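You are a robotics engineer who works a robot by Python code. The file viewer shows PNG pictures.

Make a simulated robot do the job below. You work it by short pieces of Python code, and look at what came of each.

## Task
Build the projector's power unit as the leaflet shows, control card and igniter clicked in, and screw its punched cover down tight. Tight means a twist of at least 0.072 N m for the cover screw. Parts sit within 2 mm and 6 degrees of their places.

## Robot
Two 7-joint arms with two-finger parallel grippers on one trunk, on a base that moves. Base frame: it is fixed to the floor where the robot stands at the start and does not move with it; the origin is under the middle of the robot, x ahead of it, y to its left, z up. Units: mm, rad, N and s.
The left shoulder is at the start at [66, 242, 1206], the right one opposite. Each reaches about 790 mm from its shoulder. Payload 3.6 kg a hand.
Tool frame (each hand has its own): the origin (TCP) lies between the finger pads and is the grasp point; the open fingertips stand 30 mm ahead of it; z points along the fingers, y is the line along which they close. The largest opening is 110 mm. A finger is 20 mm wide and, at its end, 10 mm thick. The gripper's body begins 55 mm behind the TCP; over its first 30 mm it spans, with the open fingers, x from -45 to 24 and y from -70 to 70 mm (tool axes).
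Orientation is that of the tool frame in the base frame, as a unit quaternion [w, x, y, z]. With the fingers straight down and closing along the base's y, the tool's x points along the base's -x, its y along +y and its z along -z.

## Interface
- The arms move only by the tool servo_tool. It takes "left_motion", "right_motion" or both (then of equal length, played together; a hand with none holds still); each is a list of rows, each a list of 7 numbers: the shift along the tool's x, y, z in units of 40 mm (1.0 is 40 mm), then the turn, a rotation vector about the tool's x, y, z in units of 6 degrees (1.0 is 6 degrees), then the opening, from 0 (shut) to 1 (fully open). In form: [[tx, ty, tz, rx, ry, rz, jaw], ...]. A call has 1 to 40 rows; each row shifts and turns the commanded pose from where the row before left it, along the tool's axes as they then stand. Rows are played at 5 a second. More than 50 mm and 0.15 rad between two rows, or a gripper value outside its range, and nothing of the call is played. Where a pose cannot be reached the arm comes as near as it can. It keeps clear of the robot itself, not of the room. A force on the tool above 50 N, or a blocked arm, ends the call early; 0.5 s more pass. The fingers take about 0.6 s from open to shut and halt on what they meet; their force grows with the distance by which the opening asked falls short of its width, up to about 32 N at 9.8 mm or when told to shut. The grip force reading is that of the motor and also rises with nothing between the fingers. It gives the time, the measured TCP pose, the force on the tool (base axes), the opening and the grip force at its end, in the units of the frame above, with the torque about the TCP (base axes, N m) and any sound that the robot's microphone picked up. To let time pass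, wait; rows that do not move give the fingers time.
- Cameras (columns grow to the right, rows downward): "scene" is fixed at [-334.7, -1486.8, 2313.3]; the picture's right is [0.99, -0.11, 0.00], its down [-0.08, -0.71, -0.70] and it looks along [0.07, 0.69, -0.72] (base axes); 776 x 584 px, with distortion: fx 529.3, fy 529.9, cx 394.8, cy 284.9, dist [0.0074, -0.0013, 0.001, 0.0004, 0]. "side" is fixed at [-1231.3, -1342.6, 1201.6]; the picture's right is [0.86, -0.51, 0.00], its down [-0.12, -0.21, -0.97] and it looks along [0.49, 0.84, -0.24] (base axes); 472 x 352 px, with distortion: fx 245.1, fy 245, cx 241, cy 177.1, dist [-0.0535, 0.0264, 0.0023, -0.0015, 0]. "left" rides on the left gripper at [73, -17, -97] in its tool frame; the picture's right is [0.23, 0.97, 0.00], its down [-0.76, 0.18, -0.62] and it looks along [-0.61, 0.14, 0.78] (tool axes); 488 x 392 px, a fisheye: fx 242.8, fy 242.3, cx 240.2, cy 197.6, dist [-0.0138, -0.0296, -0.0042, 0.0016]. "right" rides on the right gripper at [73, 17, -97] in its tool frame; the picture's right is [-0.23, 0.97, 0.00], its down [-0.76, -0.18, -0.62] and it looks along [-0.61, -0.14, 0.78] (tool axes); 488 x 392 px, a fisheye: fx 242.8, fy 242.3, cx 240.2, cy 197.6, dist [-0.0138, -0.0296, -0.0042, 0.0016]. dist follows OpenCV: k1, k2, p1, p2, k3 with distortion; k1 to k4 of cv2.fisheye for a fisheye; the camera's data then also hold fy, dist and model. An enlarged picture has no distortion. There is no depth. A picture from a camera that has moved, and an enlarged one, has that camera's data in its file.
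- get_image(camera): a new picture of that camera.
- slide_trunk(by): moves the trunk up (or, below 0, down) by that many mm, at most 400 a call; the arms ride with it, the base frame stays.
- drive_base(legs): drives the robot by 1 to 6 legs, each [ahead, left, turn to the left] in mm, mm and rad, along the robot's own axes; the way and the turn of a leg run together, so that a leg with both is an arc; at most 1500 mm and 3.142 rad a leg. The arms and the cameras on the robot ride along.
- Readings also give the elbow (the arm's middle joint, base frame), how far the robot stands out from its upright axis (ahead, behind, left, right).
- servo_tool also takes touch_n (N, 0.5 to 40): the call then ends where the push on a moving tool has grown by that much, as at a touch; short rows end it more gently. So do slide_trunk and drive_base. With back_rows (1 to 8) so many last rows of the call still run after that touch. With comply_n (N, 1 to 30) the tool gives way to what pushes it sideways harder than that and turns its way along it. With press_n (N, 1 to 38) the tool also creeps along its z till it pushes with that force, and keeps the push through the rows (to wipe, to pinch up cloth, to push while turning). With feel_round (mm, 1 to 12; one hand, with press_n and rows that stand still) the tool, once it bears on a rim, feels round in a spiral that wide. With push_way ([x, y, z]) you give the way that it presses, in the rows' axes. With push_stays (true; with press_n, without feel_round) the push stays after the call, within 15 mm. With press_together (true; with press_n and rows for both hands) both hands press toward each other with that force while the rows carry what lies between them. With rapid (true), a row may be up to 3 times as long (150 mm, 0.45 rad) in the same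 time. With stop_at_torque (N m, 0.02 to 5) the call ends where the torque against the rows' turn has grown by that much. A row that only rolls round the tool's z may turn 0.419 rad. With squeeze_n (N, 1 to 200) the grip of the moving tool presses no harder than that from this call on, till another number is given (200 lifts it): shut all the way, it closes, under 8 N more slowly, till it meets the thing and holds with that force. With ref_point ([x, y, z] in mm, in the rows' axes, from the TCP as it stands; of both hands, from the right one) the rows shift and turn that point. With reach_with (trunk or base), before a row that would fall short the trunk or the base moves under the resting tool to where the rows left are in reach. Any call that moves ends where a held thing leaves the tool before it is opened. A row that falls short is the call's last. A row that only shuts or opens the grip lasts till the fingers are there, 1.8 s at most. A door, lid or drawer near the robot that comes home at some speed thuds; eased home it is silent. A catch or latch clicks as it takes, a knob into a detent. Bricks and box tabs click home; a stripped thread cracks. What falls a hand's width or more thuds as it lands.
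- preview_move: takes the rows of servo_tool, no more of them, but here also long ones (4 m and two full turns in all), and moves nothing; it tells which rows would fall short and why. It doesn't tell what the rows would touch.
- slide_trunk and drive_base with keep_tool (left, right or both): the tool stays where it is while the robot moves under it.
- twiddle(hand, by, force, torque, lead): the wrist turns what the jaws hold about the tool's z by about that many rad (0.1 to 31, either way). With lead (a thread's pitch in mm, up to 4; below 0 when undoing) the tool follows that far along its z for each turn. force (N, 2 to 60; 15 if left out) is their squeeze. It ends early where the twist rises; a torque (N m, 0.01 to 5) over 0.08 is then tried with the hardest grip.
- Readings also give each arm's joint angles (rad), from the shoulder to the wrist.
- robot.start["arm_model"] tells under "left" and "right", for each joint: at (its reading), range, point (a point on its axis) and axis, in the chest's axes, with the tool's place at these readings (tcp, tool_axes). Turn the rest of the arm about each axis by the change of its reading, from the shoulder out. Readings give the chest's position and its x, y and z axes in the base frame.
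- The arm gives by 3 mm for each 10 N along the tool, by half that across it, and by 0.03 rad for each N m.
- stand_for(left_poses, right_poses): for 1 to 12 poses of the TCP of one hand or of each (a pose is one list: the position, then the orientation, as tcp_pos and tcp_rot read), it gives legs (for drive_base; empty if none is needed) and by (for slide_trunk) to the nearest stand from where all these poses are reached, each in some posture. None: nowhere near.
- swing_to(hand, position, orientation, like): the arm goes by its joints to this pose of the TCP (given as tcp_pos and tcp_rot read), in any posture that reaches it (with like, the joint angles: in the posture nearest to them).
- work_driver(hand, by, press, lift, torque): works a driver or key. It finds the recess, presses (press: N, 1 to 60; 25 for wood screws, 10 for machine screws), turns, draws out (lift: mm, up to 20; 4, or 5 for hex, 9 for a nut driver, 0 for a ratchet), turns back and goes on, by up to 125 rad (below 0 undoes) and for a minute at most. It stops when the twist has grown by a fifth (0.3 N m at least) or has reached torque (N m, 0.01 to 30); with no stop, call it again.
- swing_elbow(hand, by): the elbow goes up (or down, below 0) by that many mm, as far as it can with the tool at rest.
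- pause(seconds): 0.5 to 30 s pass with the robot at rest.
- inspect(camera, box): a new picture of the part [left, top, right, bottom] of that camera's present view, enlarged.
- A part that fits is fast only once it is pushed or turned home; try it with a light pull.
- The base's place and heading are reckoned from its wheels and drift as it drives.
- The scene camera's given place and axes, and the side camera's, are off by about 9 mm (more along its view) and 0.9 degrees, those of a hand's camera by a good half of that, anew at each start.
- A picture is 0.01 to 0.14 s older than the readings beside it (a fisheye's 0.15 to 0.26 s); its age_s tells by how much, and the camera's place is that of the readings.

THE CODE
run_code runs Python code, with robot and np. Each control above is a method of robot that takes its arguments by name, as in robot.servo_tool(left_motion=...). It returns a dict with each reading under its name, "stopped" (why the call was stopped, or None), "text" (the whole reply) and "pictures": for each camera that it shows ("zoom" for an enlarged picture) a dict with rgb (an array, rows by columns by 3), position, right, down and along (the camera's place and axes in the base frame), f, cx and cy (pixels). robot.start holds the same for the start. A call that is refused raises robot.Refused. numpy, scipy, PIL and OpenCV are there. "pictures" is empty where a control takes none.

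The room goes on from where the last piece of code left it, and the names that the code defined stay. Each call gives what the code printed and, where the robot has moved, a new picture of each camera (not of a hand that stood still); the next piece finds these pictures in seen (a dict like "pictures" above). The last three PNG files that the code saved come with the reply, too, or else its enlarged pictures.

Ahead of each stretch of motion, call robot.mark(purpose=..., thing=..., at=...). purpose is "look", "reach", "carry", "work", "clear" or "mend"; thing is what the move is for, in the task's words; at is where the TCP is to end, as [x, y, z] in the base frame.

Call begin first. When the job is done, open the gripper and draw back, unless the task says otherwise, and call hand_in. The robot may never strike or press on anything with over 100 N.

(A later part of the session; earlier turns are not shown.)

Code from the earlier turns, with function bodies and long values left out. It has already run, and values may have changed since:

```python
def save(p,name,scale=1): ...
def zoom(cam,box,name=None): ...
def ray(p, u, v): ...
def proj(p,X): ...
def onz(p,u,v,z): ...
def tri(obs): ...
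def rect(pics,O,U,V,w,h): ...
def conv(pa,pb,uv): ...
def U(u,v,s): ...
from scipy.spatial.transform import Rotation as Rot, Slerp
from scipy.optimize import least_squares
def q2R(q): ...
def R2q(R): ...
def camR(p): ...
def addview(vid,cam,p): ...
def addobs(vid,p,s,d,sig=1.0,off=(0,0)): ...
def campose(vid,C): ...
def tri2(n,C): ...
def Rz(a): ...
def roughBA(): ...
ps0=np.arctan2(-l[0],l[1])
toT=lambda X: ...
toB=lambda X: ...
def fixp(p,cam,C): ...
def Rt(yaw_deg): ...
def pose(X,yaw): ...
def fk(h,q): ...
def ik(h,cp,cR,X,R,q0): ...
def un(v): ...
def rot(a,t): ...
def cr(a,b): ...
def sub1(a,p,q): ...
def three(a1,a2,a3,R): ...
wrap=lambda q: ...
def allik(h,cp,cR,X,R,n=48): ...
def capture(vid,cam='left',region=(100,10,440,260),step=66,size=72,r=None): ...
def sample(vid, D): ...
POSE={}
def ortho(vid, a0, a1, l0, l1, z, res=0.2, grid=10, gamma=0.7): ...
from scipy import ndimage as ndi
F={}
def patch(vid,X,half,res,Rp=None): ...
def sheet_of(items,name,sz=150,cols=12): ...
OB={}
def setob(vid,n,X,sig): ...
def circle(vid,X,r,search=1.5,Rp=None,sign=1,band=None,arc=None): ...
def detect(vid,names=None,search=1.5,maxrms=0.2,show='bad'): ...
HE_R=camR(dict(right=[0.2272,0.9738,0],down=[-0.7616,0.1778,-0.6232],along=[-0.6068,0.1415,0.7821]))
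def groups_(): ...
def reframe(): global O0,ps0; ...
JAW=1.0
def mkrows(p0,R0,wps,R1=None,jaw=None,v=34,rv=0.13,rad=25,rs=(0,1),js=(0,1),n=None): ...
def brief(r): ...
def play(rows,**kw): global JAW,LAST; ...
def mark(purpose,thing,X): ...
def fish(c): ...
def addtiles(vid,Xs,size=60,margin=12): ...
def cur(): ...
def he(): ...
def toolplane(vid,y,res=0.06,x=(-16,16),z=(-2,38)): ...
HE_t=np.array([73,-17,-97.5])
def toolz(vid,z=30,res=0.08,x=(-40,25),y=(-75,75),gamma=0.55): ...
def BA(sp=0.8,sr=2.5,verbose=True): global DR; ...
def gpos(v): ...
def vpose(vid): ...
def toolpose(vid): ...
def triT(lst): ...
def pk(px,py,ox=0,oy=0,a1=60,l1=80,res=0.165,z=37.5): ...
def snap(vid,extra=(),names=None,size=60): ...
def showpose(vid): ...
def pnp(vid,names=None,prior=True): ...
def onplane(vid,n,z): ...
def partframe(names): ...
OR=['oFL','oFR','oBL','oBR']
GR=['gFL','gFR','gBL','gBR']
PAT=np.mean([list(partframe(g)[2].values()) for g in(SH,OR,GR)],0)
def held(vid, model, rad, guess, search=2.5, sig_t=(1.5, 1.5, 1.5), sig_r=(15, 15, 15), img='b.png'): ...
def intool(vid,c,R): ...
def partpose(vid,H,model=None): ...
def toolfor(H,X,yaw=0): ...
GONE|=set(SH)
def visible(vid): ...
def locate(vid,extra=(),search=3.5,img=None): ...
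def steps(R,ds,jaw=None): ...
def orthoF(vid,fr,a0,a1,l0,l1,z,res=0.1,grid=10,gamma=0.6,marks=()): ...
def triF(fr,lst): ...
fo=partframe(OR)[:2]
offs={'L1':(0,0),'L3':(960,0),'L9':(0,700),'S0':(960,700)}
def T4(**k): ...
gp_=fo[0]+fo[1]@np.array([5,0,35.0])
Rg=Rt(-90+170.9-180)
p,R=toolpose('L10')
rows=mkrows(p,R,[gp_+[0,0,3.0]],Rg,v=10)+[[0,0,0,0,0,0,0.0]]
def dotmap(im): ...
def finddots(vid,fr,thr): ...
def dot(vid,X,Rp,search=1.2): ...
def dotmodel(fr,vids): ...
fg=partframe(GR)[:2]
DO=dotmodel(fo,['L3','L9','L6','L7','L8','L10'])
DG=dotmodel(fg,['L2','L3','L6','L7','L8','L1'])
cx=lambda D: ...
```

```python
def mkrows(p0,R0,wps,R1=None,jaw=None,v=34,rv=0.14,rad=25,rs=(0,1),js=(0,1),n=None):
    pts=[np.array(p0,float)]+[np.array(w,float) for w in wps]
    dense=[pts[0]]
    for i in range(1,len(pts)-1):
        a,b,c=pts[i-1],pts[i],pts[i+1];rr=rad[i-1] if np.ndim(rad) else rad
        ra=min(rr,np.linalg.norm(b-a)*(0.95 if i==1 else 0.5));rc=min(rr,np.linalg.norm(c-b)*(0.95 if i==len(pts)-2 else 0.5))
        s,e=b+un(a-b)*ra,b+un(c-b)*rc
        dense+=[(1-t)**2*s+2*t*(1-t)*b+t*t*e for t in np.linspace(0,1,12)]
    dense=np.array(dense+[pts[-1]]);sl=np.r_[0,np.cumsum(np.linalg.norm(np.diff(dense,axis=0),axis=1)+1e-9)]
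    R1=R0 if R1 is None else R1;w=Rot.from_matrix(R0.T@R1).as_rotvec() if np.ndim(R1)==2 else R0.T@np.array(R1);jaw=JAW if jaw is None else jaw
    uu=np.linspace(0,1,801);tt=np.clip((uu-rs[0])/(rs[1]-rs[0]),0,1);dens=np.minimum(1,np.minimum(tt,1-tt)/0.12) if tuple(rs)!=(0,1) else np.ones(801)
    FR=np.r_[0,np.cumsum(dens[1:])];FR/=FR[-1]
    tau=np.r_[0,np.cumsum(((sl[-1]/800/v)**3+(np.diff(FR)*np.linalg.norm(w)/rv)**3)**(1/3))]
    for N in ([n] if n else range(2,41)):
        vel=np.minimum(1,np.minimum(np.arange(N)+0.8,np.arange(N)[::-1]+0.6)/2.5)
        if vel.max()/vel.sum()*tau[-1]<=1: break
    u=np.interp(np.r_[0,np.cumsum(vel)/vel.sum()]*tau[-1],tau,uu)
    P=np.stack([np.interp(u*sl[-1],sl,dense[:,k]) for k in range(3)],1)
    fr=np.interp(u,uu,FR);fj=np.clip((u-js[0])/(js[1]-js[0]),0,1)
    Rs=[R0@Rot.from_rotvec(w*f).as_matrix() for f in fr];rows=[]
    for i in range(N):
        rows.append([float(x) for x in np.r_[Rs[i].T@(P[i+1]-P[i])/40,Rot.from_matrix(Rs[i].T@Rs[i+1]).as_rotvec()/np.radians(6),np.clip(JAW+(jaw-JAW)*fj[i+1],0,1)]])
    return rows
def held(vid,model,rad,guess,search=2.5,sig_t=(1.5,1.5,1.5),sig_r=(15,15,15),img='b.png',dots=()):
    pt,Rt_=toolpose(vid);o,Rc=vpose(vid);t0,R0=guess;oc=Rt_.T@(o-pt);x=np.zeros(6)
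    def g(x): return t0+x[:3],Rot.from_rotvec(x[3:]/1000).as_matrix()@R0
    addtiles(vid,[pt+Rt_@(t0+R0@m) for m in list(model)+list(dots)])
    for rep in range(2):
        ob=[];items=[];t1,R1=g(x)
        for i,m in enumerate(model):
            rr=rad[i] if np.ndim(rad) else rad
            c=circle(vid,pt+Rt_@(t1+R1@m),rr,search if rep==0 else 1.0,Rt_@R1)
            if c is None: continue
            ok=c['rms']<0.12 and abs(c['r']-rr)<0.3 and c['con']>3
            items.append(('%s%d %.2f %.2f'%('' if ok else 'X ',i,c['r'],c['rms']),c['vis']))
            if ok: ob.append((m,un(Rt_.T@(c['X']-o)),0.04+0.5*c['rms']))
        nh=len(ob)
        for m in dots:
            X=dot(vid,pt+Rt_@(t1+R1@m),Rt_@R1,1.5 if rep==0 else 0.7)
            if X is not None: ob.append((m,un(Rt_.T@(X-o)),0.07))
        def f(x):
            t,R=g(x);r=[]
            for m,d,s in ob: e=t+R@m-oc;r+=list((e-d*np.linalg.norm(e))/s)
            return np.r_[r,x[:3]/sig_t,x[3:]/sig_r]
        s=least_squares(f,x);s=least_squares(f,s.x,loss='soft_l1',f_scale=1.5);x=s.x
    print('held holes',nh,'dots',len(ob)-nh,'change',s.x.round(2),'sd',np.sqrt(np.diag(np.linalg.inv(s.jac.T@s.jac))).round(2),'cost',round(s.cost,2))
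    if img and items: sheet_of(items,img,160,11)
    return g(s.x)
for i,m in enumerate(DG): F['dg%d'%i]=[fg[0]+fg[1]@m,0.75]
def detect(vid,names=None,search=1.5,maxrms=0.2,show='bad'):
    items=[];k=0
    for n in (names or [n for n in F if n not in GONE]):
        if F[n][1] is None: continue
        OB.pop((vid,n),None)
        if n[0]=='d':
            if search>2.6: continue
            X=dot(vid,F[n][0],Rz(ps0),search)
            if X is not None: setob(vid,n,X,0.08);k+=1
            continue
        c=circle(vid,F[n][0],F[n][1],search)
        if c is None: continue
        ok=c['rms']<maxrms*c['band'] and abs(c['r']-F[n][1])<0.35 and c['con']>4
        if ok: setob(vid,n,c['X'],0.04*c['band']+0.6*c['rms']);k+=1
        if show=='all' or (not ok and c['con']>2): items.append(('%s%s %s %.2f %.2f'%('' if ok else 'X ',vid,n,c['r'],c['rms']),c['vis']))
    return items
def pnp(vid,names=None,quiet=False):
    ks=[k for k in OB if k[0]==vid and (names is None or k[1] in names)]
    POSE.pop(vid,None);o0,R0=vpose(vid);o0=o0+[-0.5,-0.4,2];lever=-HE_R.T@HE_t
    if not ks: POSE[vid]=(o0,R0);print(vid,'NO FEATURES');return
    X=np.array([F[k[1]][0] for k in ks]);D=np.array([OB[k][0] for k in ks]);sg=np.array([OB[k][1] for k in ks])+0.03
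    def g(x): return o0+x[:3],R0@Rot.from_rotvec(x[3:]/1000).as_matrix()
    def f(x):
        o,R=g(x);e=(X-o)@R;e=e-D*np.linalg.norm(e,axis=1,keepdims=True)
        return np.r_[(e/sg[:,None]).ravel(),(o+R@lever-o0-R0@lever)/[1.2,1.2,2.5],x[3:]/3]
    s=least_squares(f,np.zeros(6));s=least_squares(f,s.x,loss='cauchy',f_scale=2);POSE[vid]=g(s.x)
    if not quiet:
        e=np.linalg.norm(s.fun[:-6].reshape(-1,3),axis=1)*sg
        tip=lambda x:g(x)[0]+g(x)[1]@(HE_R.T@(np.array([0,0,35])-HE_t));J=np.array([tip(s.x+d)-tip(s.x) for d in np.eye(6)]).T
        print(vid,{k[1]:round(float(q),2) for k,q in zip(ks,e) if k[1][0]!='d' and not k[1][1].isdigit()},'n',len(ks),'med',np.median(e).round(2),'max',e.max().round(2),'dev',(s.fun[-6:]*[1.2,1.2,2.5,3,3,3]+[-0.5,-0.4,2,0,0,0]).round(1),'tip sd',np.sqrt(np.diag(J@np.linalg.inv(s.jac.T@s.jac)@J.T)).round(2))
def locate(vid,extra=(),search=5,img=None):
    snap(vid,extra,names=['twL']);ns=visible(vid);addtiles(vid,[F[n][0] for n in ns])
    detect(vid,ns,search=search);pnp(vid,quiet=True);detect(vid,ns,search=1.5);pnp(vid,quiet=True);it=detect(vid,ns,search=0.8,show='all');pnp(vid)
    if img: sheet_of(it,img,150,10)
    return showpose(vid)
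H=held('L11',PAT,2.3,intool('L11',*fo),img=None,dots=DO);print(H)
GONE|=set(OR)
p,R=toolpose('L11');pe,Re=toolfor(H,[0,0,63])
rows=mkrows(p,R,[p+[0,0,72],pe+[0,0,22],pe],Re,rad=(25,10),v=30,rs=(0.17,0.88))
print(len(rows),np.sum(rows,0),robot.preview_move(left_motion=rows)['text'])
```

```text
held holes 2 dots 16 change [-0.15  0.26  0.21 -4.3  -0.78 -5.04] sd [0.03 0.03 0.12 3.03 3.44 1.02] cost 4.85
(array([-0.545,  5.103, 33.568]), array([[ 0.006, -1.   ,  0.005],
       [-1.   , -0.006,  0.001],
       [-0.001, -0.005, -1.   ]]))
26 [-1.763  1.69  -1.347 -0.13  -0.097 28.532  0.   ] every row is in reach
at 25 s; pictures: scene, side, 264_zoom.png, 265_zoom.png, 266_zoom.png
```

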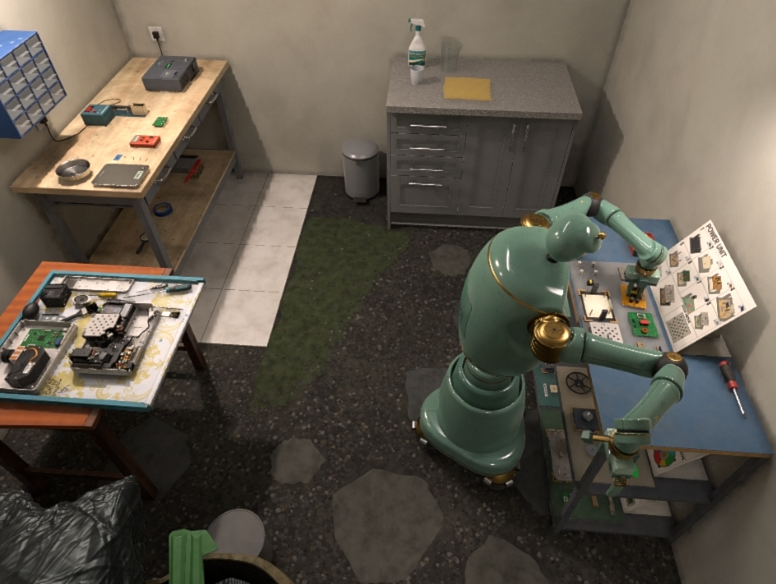

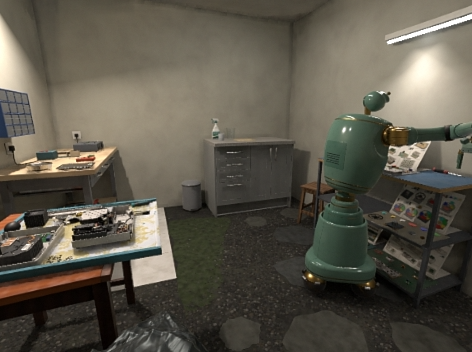

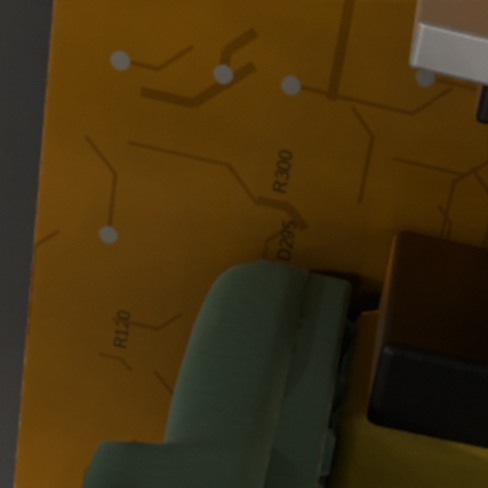

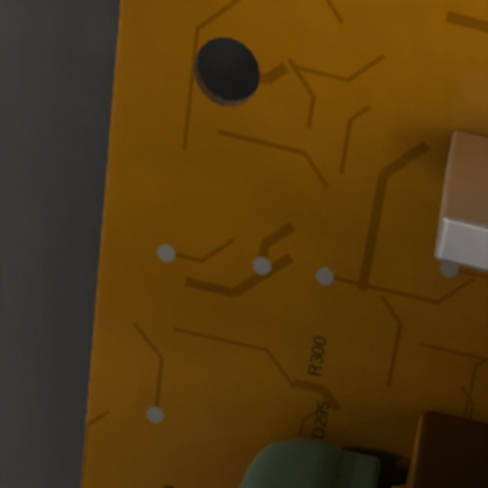

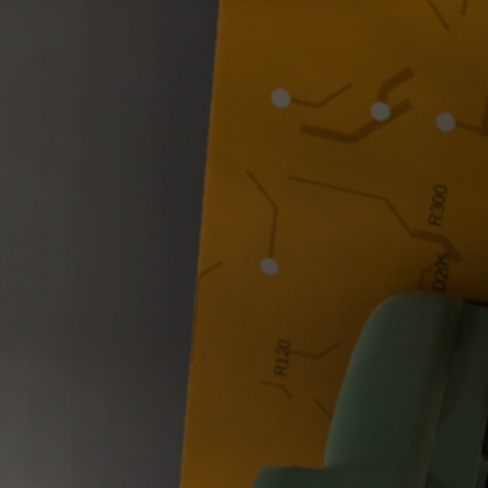

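```python
mark('carry','orange board',toolfor(H,[0,0,10])[0])
r=play(rows)
locate('L12',img='a.png')
H=held('L12',PAT,2.3,H,dots=DO,sig_r=(6,6,6));partpose('L12',H,PAT)
```

```text
t 26.3 T [136.5  57.6 106. ] yaw,tilt [-116.93   -0.26   -0.13] F [ 0.  -0.2  0.4] M [0.02, 0.03, 0.01] gap 6.0 0.1 q [1.822, 0.784, -1.548, 1.803, 2.227, -1.951, -0.386] chest 1108.6 stopped stopped in row 5 (left hand): the held thing left the tool; the commanded pose is now the measured one ["left joints allow a turn about the tool's z of: [3.142, -3.84]", 'stopped in row 5 (left hand): the held thing left the tool; the commanded pose is now the measured one']
L12 {'gFL': 0.05, 'twL': 1.72, 'spFL': 0.01, 'spFR': 0.01, 'spBL': 0.01, 'spBR': 0.02, 'gBL': 0.04} n 21 med 0.03 max 1.72 dev [  1.1  -1.   -1.6   0.5  11.3 -13.4] tip sd [0.08 0.11 0.07]
L12 tool [137.4   57.06 104.29] yaw,tilt l,tilt a [-115.9    -0.3    -0.11]
held holes 0 dots 0 change [0. 0. 0. 0. 0. 0.] sd [1.5 1.5 1.5 6.  6.  6. ] cost 0.0
part [141.93  54.28  70.75] yaw,tilt l,tilt a [153.78  -0.11  -0.34]
  offs [array([187.45, -50.01,  71.11]), array([228.87, 127.74,  70.69]), array([ 55.  , -19.18,  70.81]), array([ 91.5 , 137.78,  70.44])]
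at 26 s; pictures: scene, left, side, a.png, b.png
```

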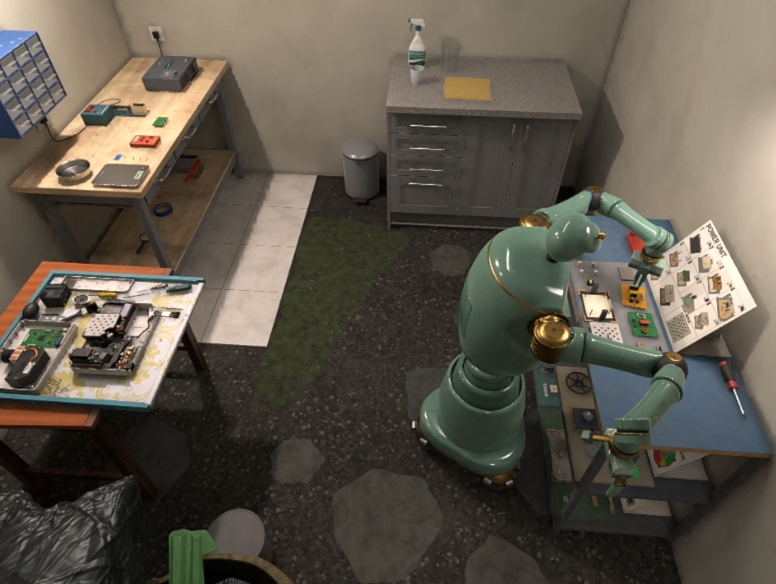

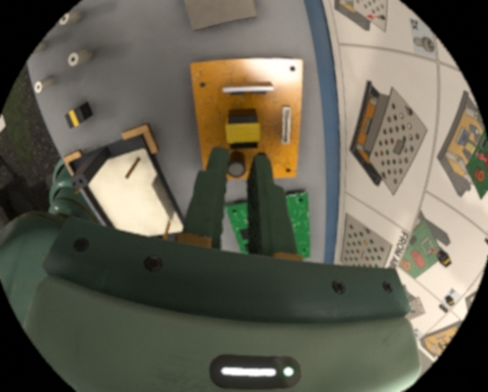

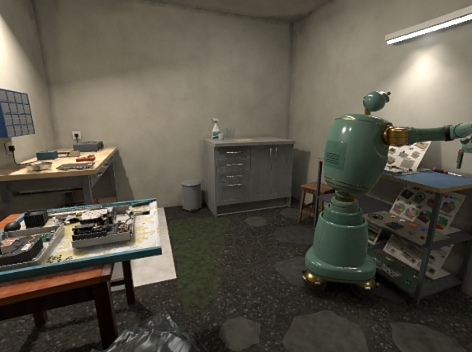

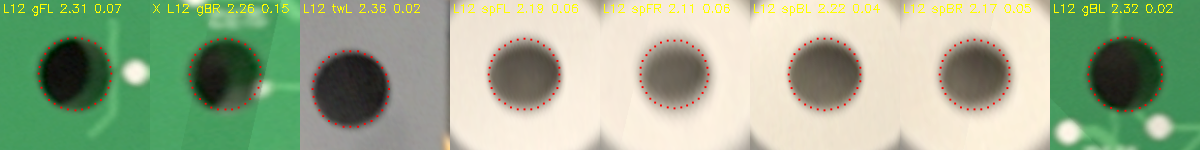

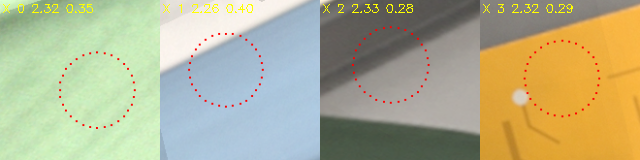

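```python
print(r['text'])
rr=robot.get_image(camera='left');print(rr['text'])
locate('L13',[fo[0]+fo[1]@m for m in list(PAT)+list(DO)+[np.array([5,0,19])]])
capture('S2',cam='scene',region=(600,265,665,325),step=60,size=60)
save(np.hstack([orthoF(v,fo,-60,60,-70,70,0,0.15) for v in('L13','S2')]),'a.png')
save(toolz('L11',z=20,x=(-40,40),y=(-45,45),res=0.07,gamma=0.5),'b.png')
```

```text
time: 26.3
left_tcp_pos: [713.6, -252.3, 931.3]
left_tcp_rot: [0.002, 0.896, 0.444, 0.001]
left_force: [0.0, -0.2, 0.4]
left_wrist_torque: [0.02, 0.03, 0.01]
left_finger_gap: 6.0
left_gripper_force: 0.1
left_joint angles: [1.822, 0.784, -1.548, 1.803, 2.227, -1.951, -0.386]
left_elbow: [579.7, 8.2, 1109.3]
right_tcp_pos: [294.2, -956.8, 992.7]
right_tcp_rot: [0.0, 0.09, 0.996, -0.001]
right_force: [-0.2, -1.0, 0.0]
right_wrist_torque: [0.01, -0.02, 0.02]
right_finger_gap: 110.1
right_gripper_force: 0.1
right_joint angles: [1.847, 0.19, 1.318, 2.096, 0.635, 2.19, 0.063]
right_elbow: [500.2, -760.9, 1125.5]
left joints allow a turn about the tool's z of: [3.142, -3.84]
trunk travel left (down, up): [-221.0, 542.0]
robot x, y, heading: [162.8, -365.4, -0.186]
stands out: [580.0, 322.0, 506.0, 627.0]
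chest position: [245.1, -381.9, 1108.6]
chest axes: [[0.9579, -0.175, -0.2275], [0.1798, 0.9837, 0.0001], [0.2238, -0.041, 0.9738]]
stopped in row 5 (left hand): the held thing left the tool; the commanded pose is now the measured one
taken
L13 {'gFL': 0.08, 'twL': 0.15, 'spFL': 0.02, 'spFR': 0.04, 'spBL': 0.02, 'spBR': 0.04, 'gBL': 0.06} n 22 med 0.03 max 0.15 dev [  1.1  -1.1  -1.6   1.2  10.6 -12.5] tip sd [0.07 0.09 0.07]
L13 tool [137.44  56.95 104.28] yaw,tilt l,tilt a [-115.91   -0.3    -0.08]
at 26 s; pictures: a.png, b.png
```

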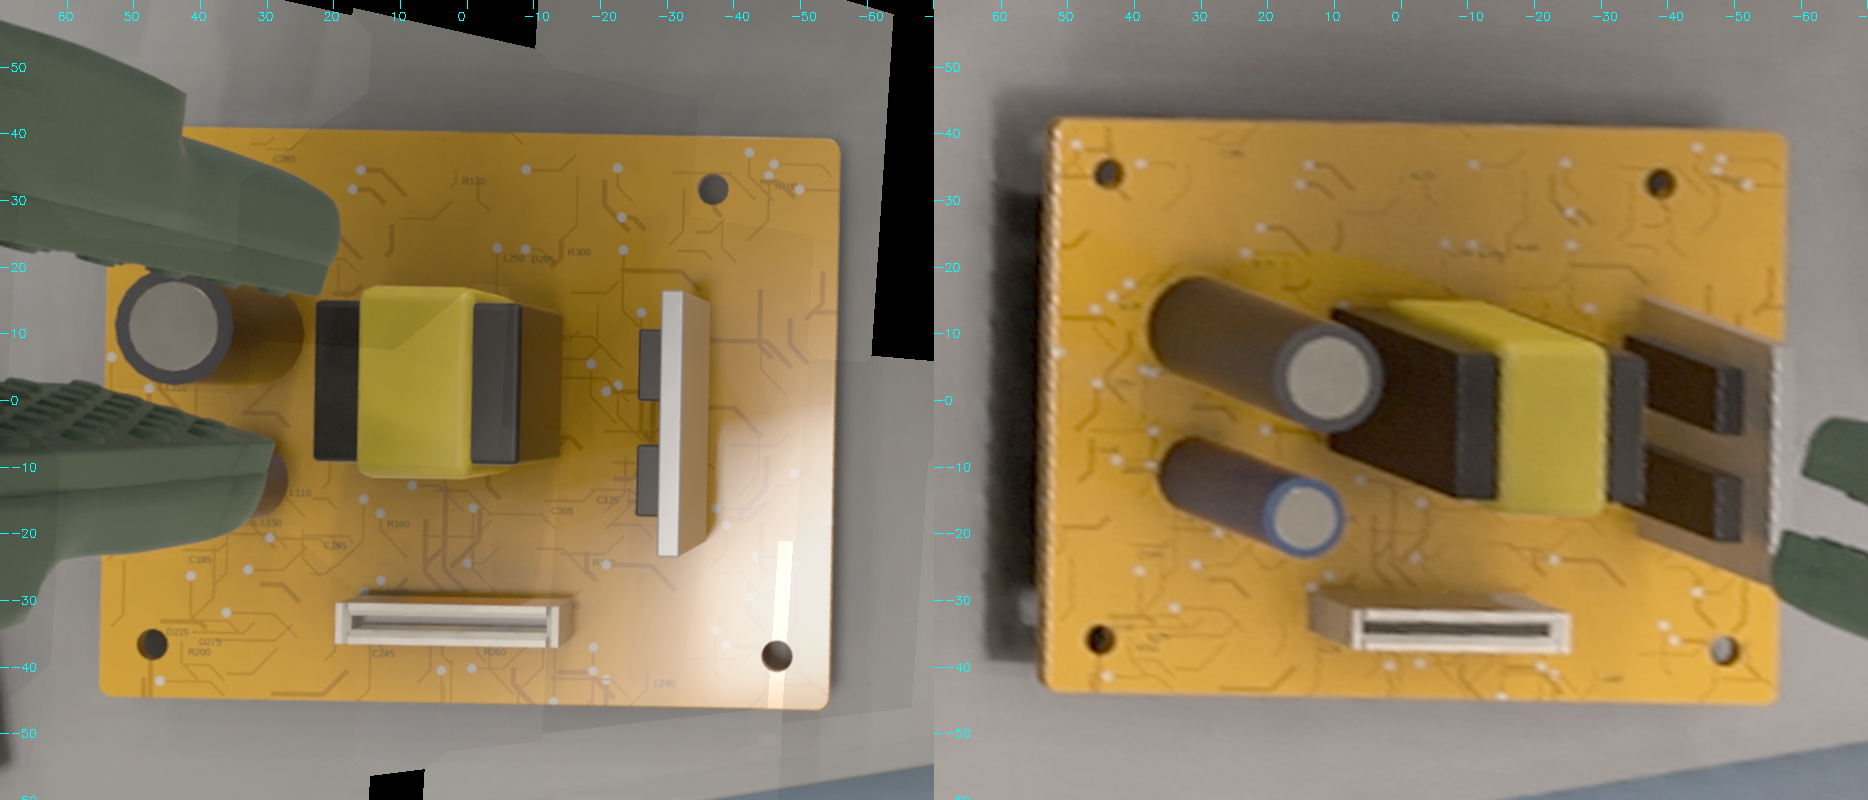

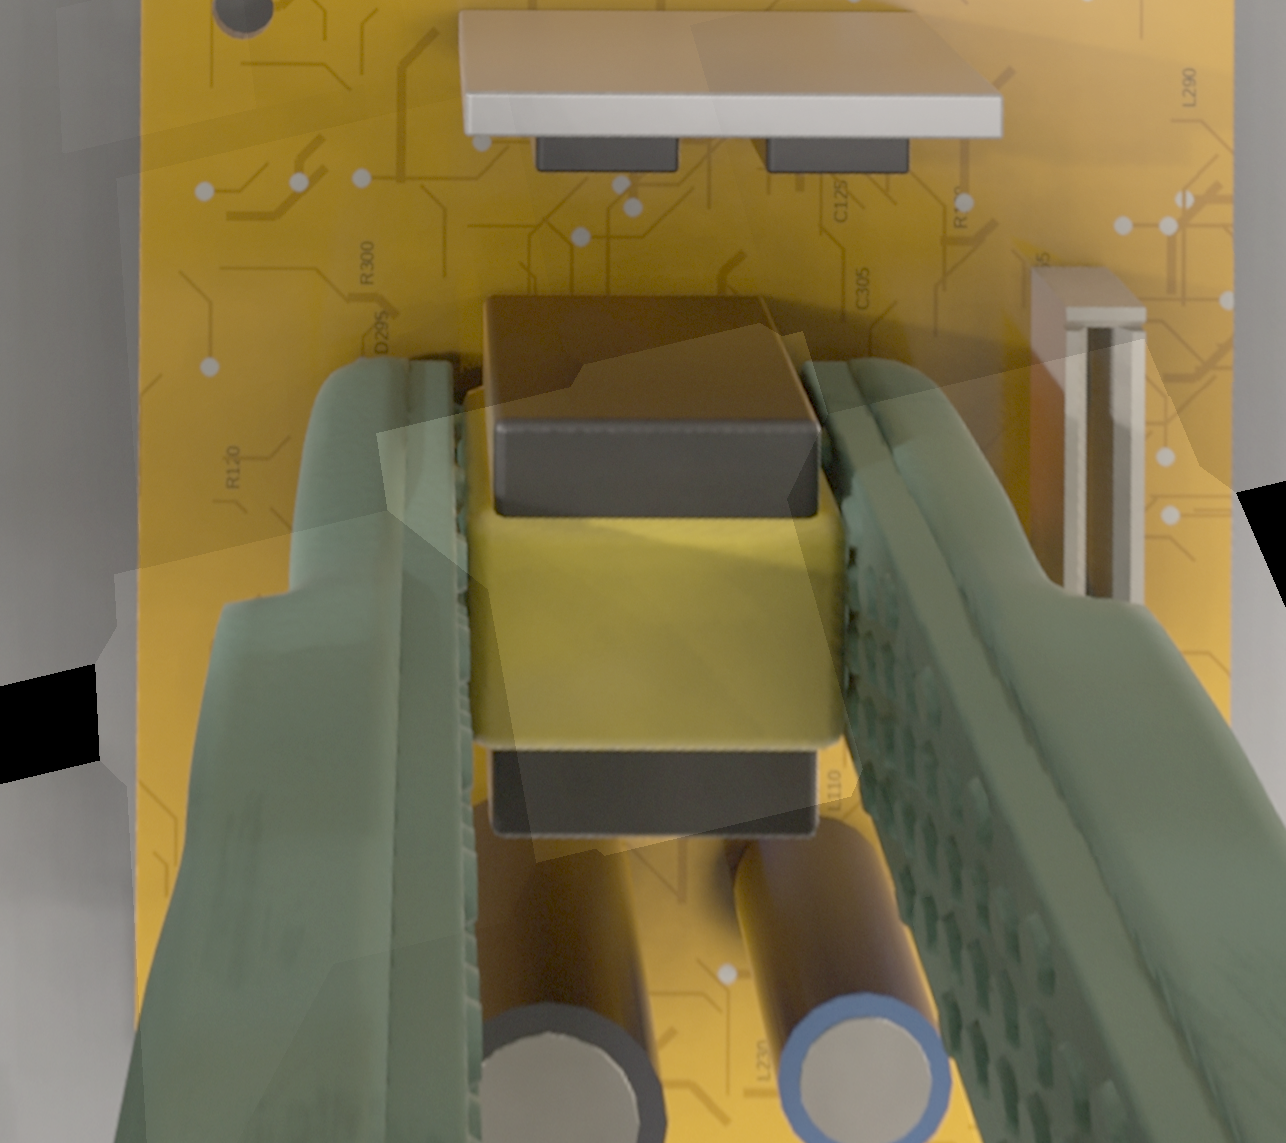

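```python
POSE['S2']=POSE['S0'];POSE['S1']=POSE['S0']
Hh=held('L13',PAT,2.3,intool('L13',*fo),search=4.5,sig_t=(4,4,0.3),sig_r=(3,3,40),dots=DO);fo2=partpose('L13',Hh)
print([toT(circle('S2',fo2[0]+fo2[1]@m,2.3,2)['X'])-toT(fo2[0]+fo2[1]@m) for m in PAT])
yo=np.degrees(Rot.from_matrix(Rz(ps0).T@fo2[1]).as_euler('zyx')[0]);fo2=(np.r_[fo2[0][:2],fo[0][2]],Rz(ps0+np.radians(yo)))
gp_=fo2[0]+fo2[1]@np.array([5,0,34.5]);Rg=Rt(-90+yo-180)
p,R=cur();p=p+[-0.4,-0.5,1.0]
JAW=6/110
mark('mend','orange board',gp_)
r=play(mkrows(p,R,[gp_+[0,0,22]],Rg,jaw=38/110,v=14,js=(0,0.6),rs=(0,0.8)),squeeze_n=200)
locate('L14',[gp_-[0,0,16]])
Hh=held('L14',PAT,2.3,intool('L14',*fo2),sig_t=(2,2,0.5),sig_r=(5,5,20),dots=DO);fo3=partpose('L14',Hh)
```

```text
held holes 3 dots 18 change [ 1.06  2.37 -0.02 -0.68 -0.08 18.71] sd [0.03 0.02 0.08 1.88 1.75 0.47] cost 6.08
part [146.12  57.45   9.75] yaw,tilt l,tilt a [169.84  -0.03  -0.02]
[array([0.067, 0.218, 0.   ]), array([-0.032,  0.153,  0.   ]), array([0.032, 0.241, 0.   ]), array([0.008, 0.227, 0.   ])]
t 28.0 T [141.9  58.2  63.8] yaw,tilt [-100.31    0.03   -0.11] F [-0.5 -0.7  1. ] M [0.02, 0.0, 0.01] gap 38.2 0.0 q [1.763, 0.773, -1.597, 1.775, 2.117, -1.845, -0.166] chest 1108.6 stopped None ["left joints allow a turn about the tool's z of: [3.316, -3.665]"]
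L14 {'gFL': 0.1, 'twL': 0.1, 'spFR': 0.03, 'spBR': 0.08} n 13 med 0.04 max 0.1 dev [ 0.3 -0.5  2.7  4.2  0.3 -0.2] tip sd [0.05 0.12 0.13]
L14 tool [141.5   58.06  66.69] yaw,tilt l,tilt a [-100.29    0.03    0.13]
held holes 2 dots 19 change [-0.19  0.17 -0.01  2.41 -0.17  1.42] sd [0.03 0.02 0.08 2.53 1.61 0.73] cost 7.0
part [146.25  57.23   9.73] yaw,tilt l,tilt a [169.75   0.14   0.02]
at 28 s; pictures: scene, left, side, b.png
```

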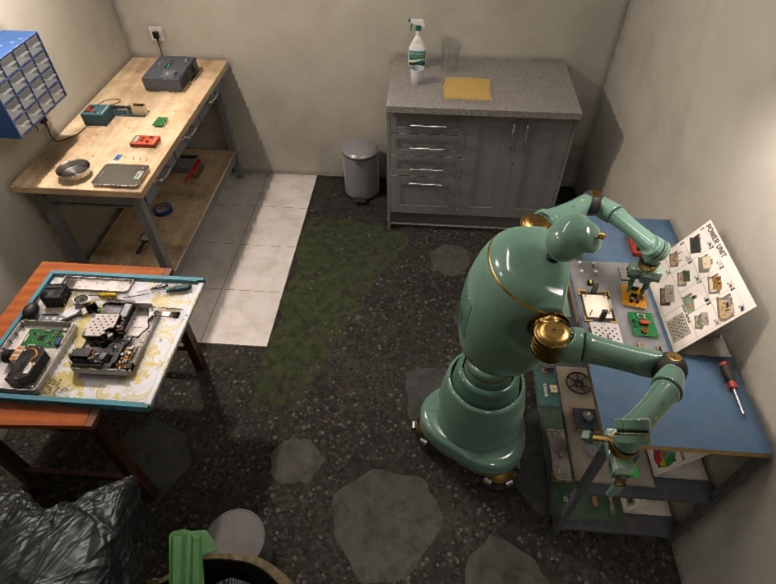

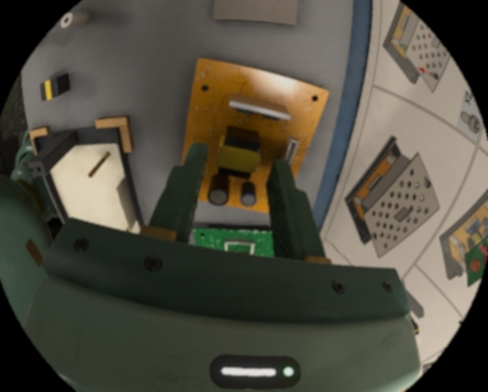

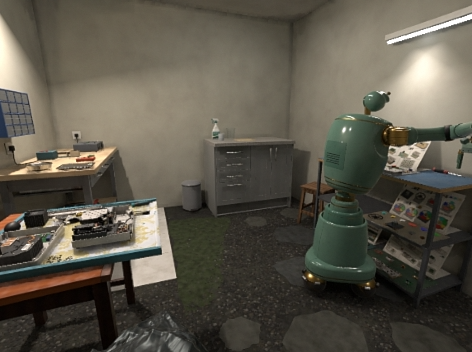

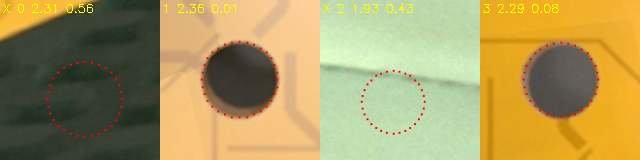

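```python
p,R=toolpose('L14')
rows=mkrows(p,R,[gp_+[0,0,1.0]],Rg,v=10)+[[0,0,0,0,0,0,0.0],[0,0,0,0,0,0,0.0]]
r=play(rows)
mark('carry','orange board',toB([5,0,44]))
r=play(steps(Rg,[[0,0,2],[0,0,5],[0,0,8],[0,0,5]]))
locate('L15',[gp_-[0,0,0]])
H=held('L15',PAT,2.3,H,dots=DO);print(H);partpose('L15',H)
z=zoom('scene',[600,260,665,320],'a.png')
```

```text
t 30.2 T [141.2  58.8  41.5] yaw,tilt [-100.29    0.02   -0.06] F [-0.4  0.2  0.3] M [0.02, -0.01, -0.02] gap 25.3 31.9 q [1.712, 0.77, -1.597, 1.763, 2.058, -1.806, -0.19] chest 1108.6 stopped None ["left joints allow a turn about the tool's z of: [2.967, -3.491]"]
t 31.4 T [142.   59.5  61.6] yaw,tilt [-100.33    0.09   -0.09] F [ 0.2 -0.4 -1.3] M [0.02, -0.03, 0.0] gap 25.3 32.1 q [1.756, 0.775, -1.595, 1.773, 2.112, -1.843, -0.169] chest 1108.6 stopped None ["left joints allow a turn about the tool's z of: [3.316, -3.665]"]
L15 {'twL': 0.08, 'spBR': 0.04} n 7 med 0.03 max 0.08 dev [-0.9 -1.1 -1.   3.8 -0.3  1.9] tip sd [0.07 0.13 0.15]
L15 tool [140.63  58.05  60.51] yaw,tilt l,tilt a [-100.43    0.05    0.13]
held holes 1 dots 15 change [ 0.35  0.02  0.08 -2.84  3.29 -8.68] sd [0.03 0.03 0.12 3.15 3.54 1.06] cost 4.07
(array([-0.196,  5.119, 33.648]), array([[-0.003, -1.   ,  0.002],
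       [-1.   ,  0.003, -0.002],
       [ 0.002, -0.002, -1.   ]]))
part [145.59  57.01  26.86] yaw,tilt l,tilt a [169.75  -0.02   0.01]
at 31 s; pictures: scene, left, side, b.png, a.png
```

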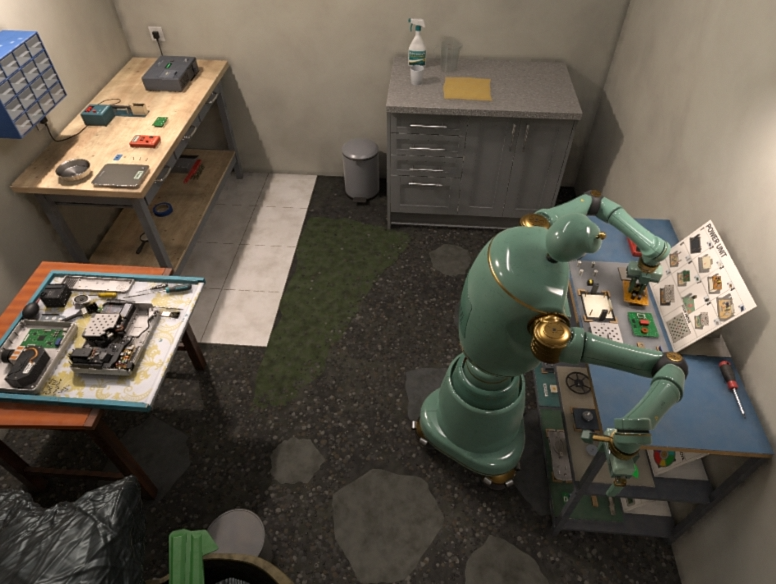

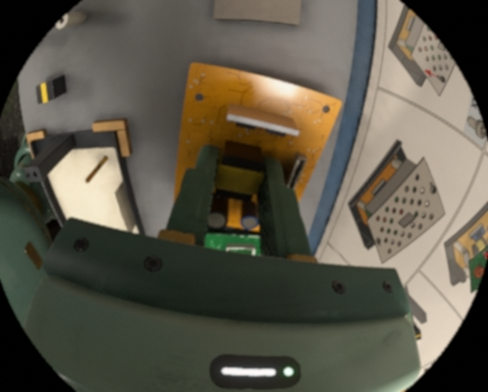

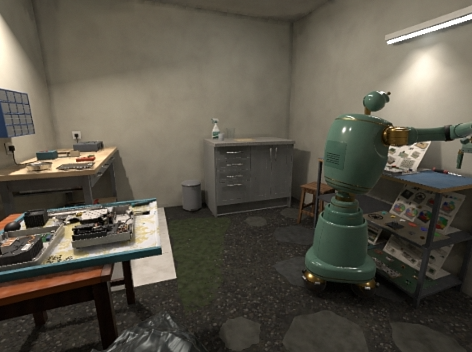

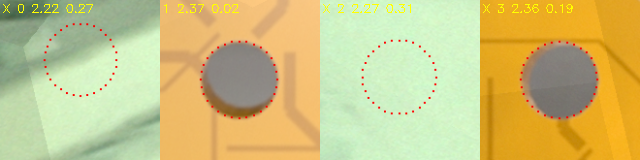

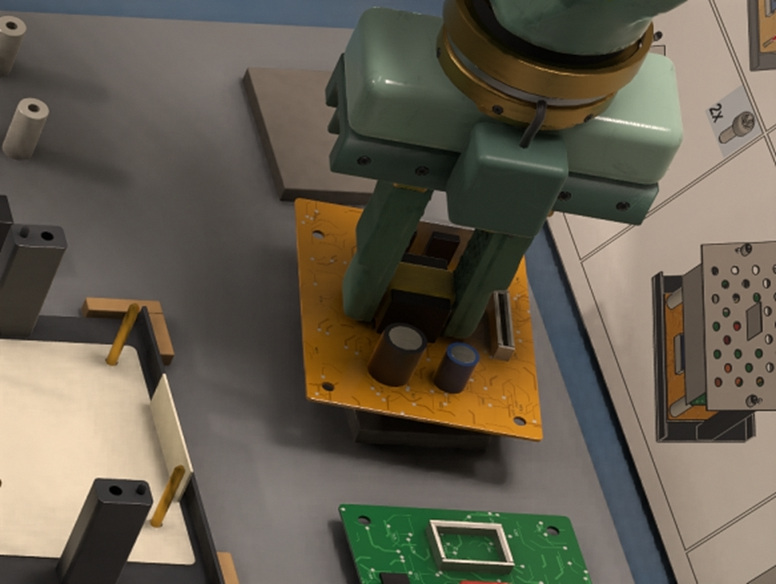

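```python
p,R=toolpose('L15');pe,Re=toolfor(H,[0,0,61])
rows=mkrows(p,R,[p+[0,0,52],pe+[0,0,20],pe],Re,rad=(25,10),v=24,rs=(0.08,0.9))
print(len(rows),np.sum(rows,0))
r=play(rows)
locate('L16',img='a.png')
H=held('L16',PAT,2.3,H,dots=DO,sig_t=(.5,.5,.5),sig_r=(4,4,4));partpose('L16',H,PAT)
```

```text
26 [-1.888  1.691 -0.86  -0.053  0.04  28.291  0.   ]
t 37.1 T [ 5.3  0.1 96.6] yaw,tilt [90.26 -0.18 -0.52] F [-0.8  0.2 -1. ] M [-0.01, -0.03, -0.03] gap 25.3 31.6 q [1.456, 0.724, -1.157, 2.299, 2.381, -2.374, -2.307] chest 1107.1 stopped None ["left joints allow a turn about the tool's z of: [1.047, -6.109]"]
L16 {'chL': 0.03, 'cpL': 0.05, 'gFL': 0.0, 'gFR': 0.09, 'gBR': 0.06, 'twL': 0.28, 'twR': 0.21, 'tor': 0.07, 'gBL': 0.06} n 47 med 0.05 max 0.28 dev [ 0.9 -2.1  1.4 -1.6  0.7  0.2] tip sd [0.07 0.05 0.13]
L16 tool [ 6.56 -2.34 98.07] yaw,tilt l,tilt a [90.27 -0.12 -0.44]
held holes 1 dots 14 change [-0.02 -0.    0.07  0.46  0.27  0.28] sd [0.03 0.03 0.11 2.45 2.74 0.86] cost 2.12
part [ 1.51 -2.4  64.34] yaw,tilt l,tilt a [ 0.43 -0.06 -0.35]
  offs [array([ 1.16, -2.67, 64.03]), array([ 1.87, -2.67, 64.6 ]), array([ 1.16, -2.14, 64.09]), array([ 1.78, -2.14, 64.59])]
at 37 s; pictures: scene, left, side, a.png, b.png
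```

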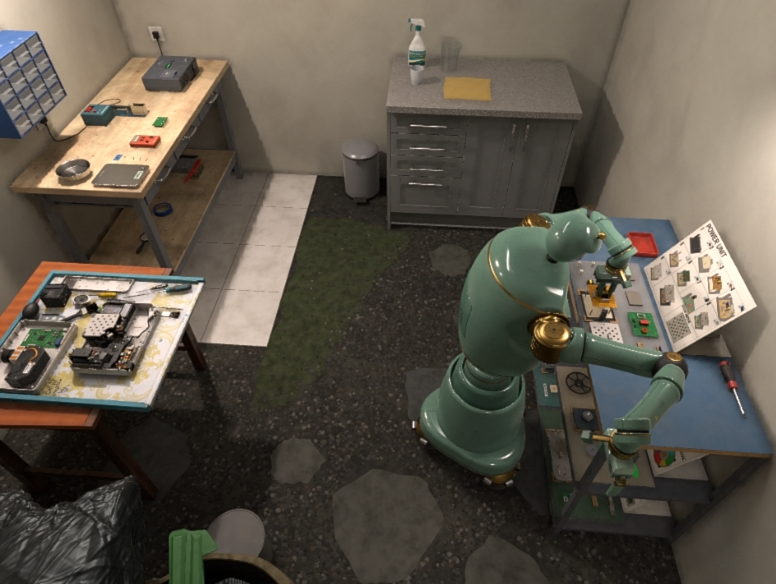

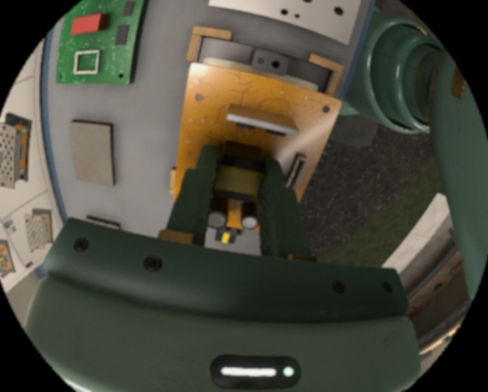

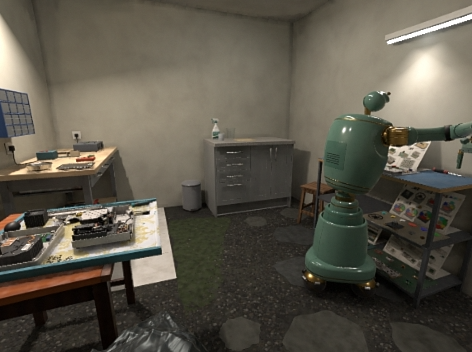

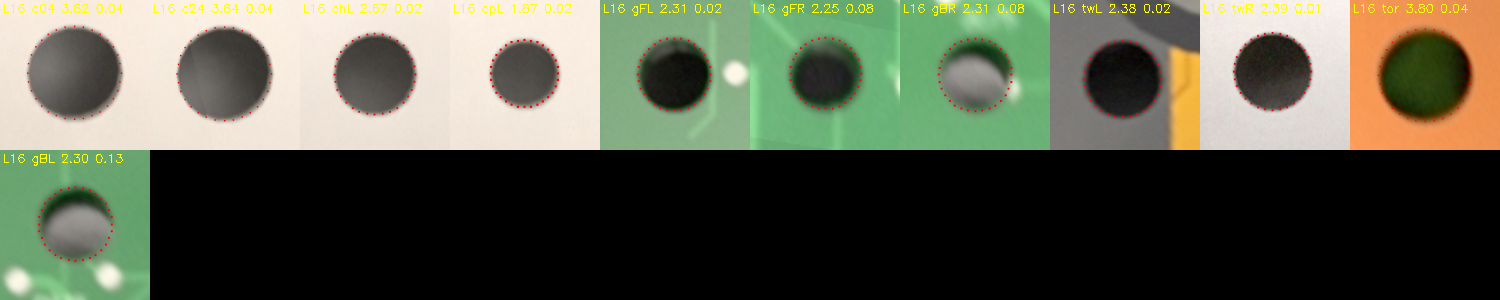

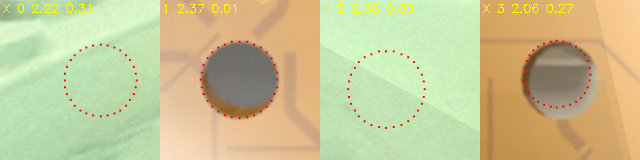

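```python
def tray(vid):
    d={n:onplane(vid,n,54.0) for n in('twL','twR') if (vid,n) in OB}
    print('towers',{n:v.round(2) for n,v in d.items()})
    if len(d)==2:
        c=(d['twL']+d['twR'])/2;l=d['twL']-d['twR'];print('tray',c.round(2),np.degrees(np.arctan2(-l[0],l[1])).round(2))
    return d
d=tray('L16');print(toT(F['twL'][0]),toT(F['twR'][0]))
for n in d: F[n][0]=toB([d[n][0],toT(F[n][0])[1],54])
p,R=toolpose('L16');pe,Re=toolfor(H,[0.3,-0.4,44],0.2)
r=play(mkrows(p,R,[np.r_[pe[:2],pe[2]+14],pe],Re,v=9,rad=6,rs=(0,0.6)))
locate('L17');tray('L17')
H=held('L17',PAT,2.3,H,dots=DO,sig_t=(.3,.3,.3),sig_r=(3,3,3));partpose('L17',H,PAT)
z=zoom('scene',[575,270,635,330],'a.png')
```

```text
towers {'twL': array([-0.28, 64.91, 54.  ]), 'twR': array([  0.18, -64.69,  54.  ])}
tray [-0.05  0.11 54.  ] 0.2
[-0.    64.813 53.989] [ -0.    -64.813  54.011]
t 38.3 T [ 4.   1.5 74.1] yaw,tilt [90.4  -0.14  0.07] F [-1.1 -0.3 -1.5] M [0.01, -0.07, 0.01] gap 25.3 31.6 q [1.386, 0.726, -1.162, 2.3, 2.306, -2.374, -2.33] chest 1107.1 stopped None ["left joints allow a turn about the tool's z of: [0.873, -6.109]"]
L17 {'chL': 0.06, 'cpL': 0.09, 'gFL': 0.04, 'gFR': 0.03, 'twL': 0.04, 'twR': 0.12, 'tor': 0.08} n 37 med 0.04 max 0.12 dev [ 1.  -1.7  1.7 -0.5 -0.8  1.5] tip sd [0.03 0.04 0.07]
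L17 tool [ 5.75 -0.11 76.99] yaw,tilt l,tilt a [90.3  -0.11  0.09]
towers {'twL': array([-0.32, 64.85, 54.  ]), 'twR': array([  0.16, -64.7 ,  54.  ])}
tray [-0.08  0.07 54.  ] 0.21
held holes 1 dots 15 change [-0.   -0.    0.02  0.65  0.42  0.22] sd [0.03 0.03 0.09 2.06 2.3  0.77] cost 2.53
part [ 0.7   0.13 43.24] yaw,tilt l,tilt a [ 0.45 -0.09  0.16]
  offs [array([ 0.34, -0.14, 43.32]), array([ 1.07, -0.14, 43.06]), array([ 0.33,  0.4 , 43.42]), array([ 0.98,  0.41, 43.2 ])]
at 38 s; pictures: scene, left, side, b.png, a.png
```

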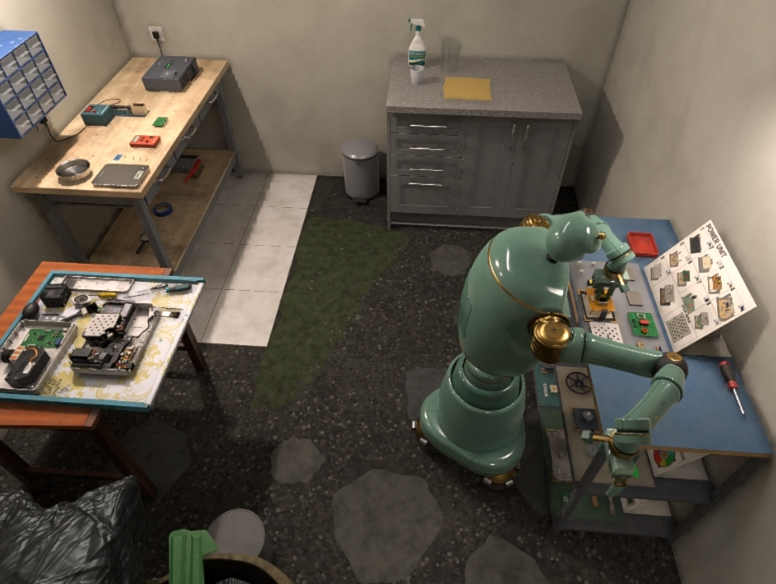

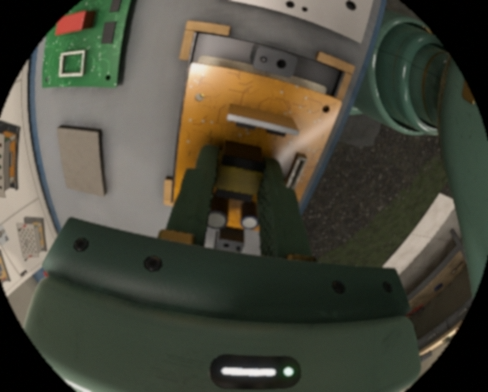

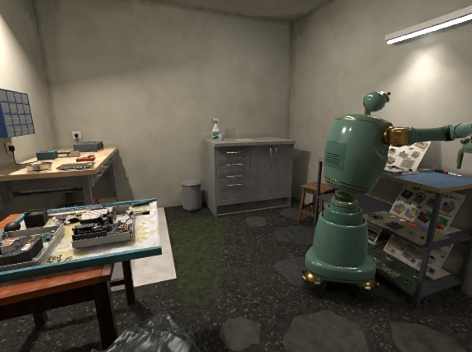

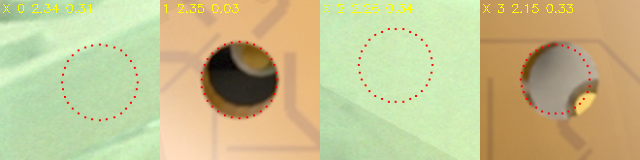

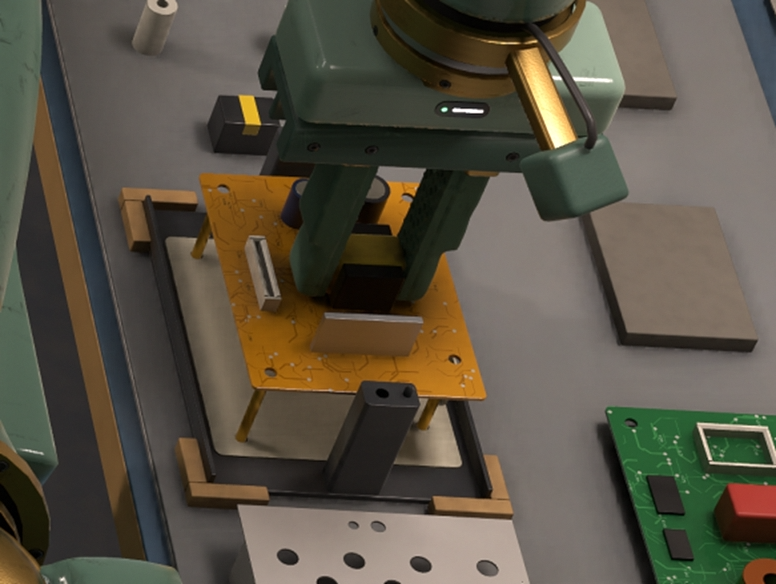

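```python
p,R=toolpose('L17')
rows=steps(R,[[-0.7,-0.05,-1.0],[-0.05,0,-1.6],[0,0,-2],[0,0,-2.5]]+[[0,0,-5]]*4+[[0,0,-4],[0,0,-2],[0,0,-1.3],[0,0,-1],[0,0,-1]])
rows[0][5]=0.2/6
r=play(rows,touch_n=4.5)
locate('L18');tray('L18')
H=held('L18',[],2.3,H,dots=DO,sig_t=(.3,.3,.3),sig_r=(3,3,3));partpose('L18',H,PAT)
z=zoom('scene',[575,275,635,335],'a.png')
```

```text
t 41.2 T [ 4.3  1.3 38.2] yaw,tilt [89.83 -0.04  0.07] F [ 1.2  1.  -1.2] M [0.02, -0.03, 0.04] gap 25.3 31.6 q [1.248, 0.723, -1.152, 2.292, 2.159, -2.361, -2.395] chest 1107.1 stopped None ["left joints allow a turn about the tool's z of: [0.873, -5.76]"]
L18 {'gFL': 0.14, 'twR': 0.12} n 25 med 0.06 max 0.15 dev [ 0.9 -2.1  2.1 -1.4 -1.9 -2.5] tip sd [0.13 0.07 0.28]
L18 tool [ 4.86  0.14 40.79] yaw,tilt l,tilt a [89.87 -0.19  0.18]
towers {'twR': array([  0.06, -64.76,  54.  ])}
held holes 0 dots 12 change [ 0.01  0.   -0.02 -0.4  -0.4  -0.11] sd [0.03 0.03 0.1  2.21 2.51 0.91] cost 2.12
part [-0.14  0.47  7.05] yaw,tilt l,tilt a [ 0.03 -0.14  0.27]
  offs [array([-0.16,  0.45,  7.19]), array([-0.11,  0.46,  6.74]), array([-0.16,  0.49,  7.36]), array([-0.12,  0.49,  6.97])]
at 41 s; pictures: scene, left, side, a.png
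```

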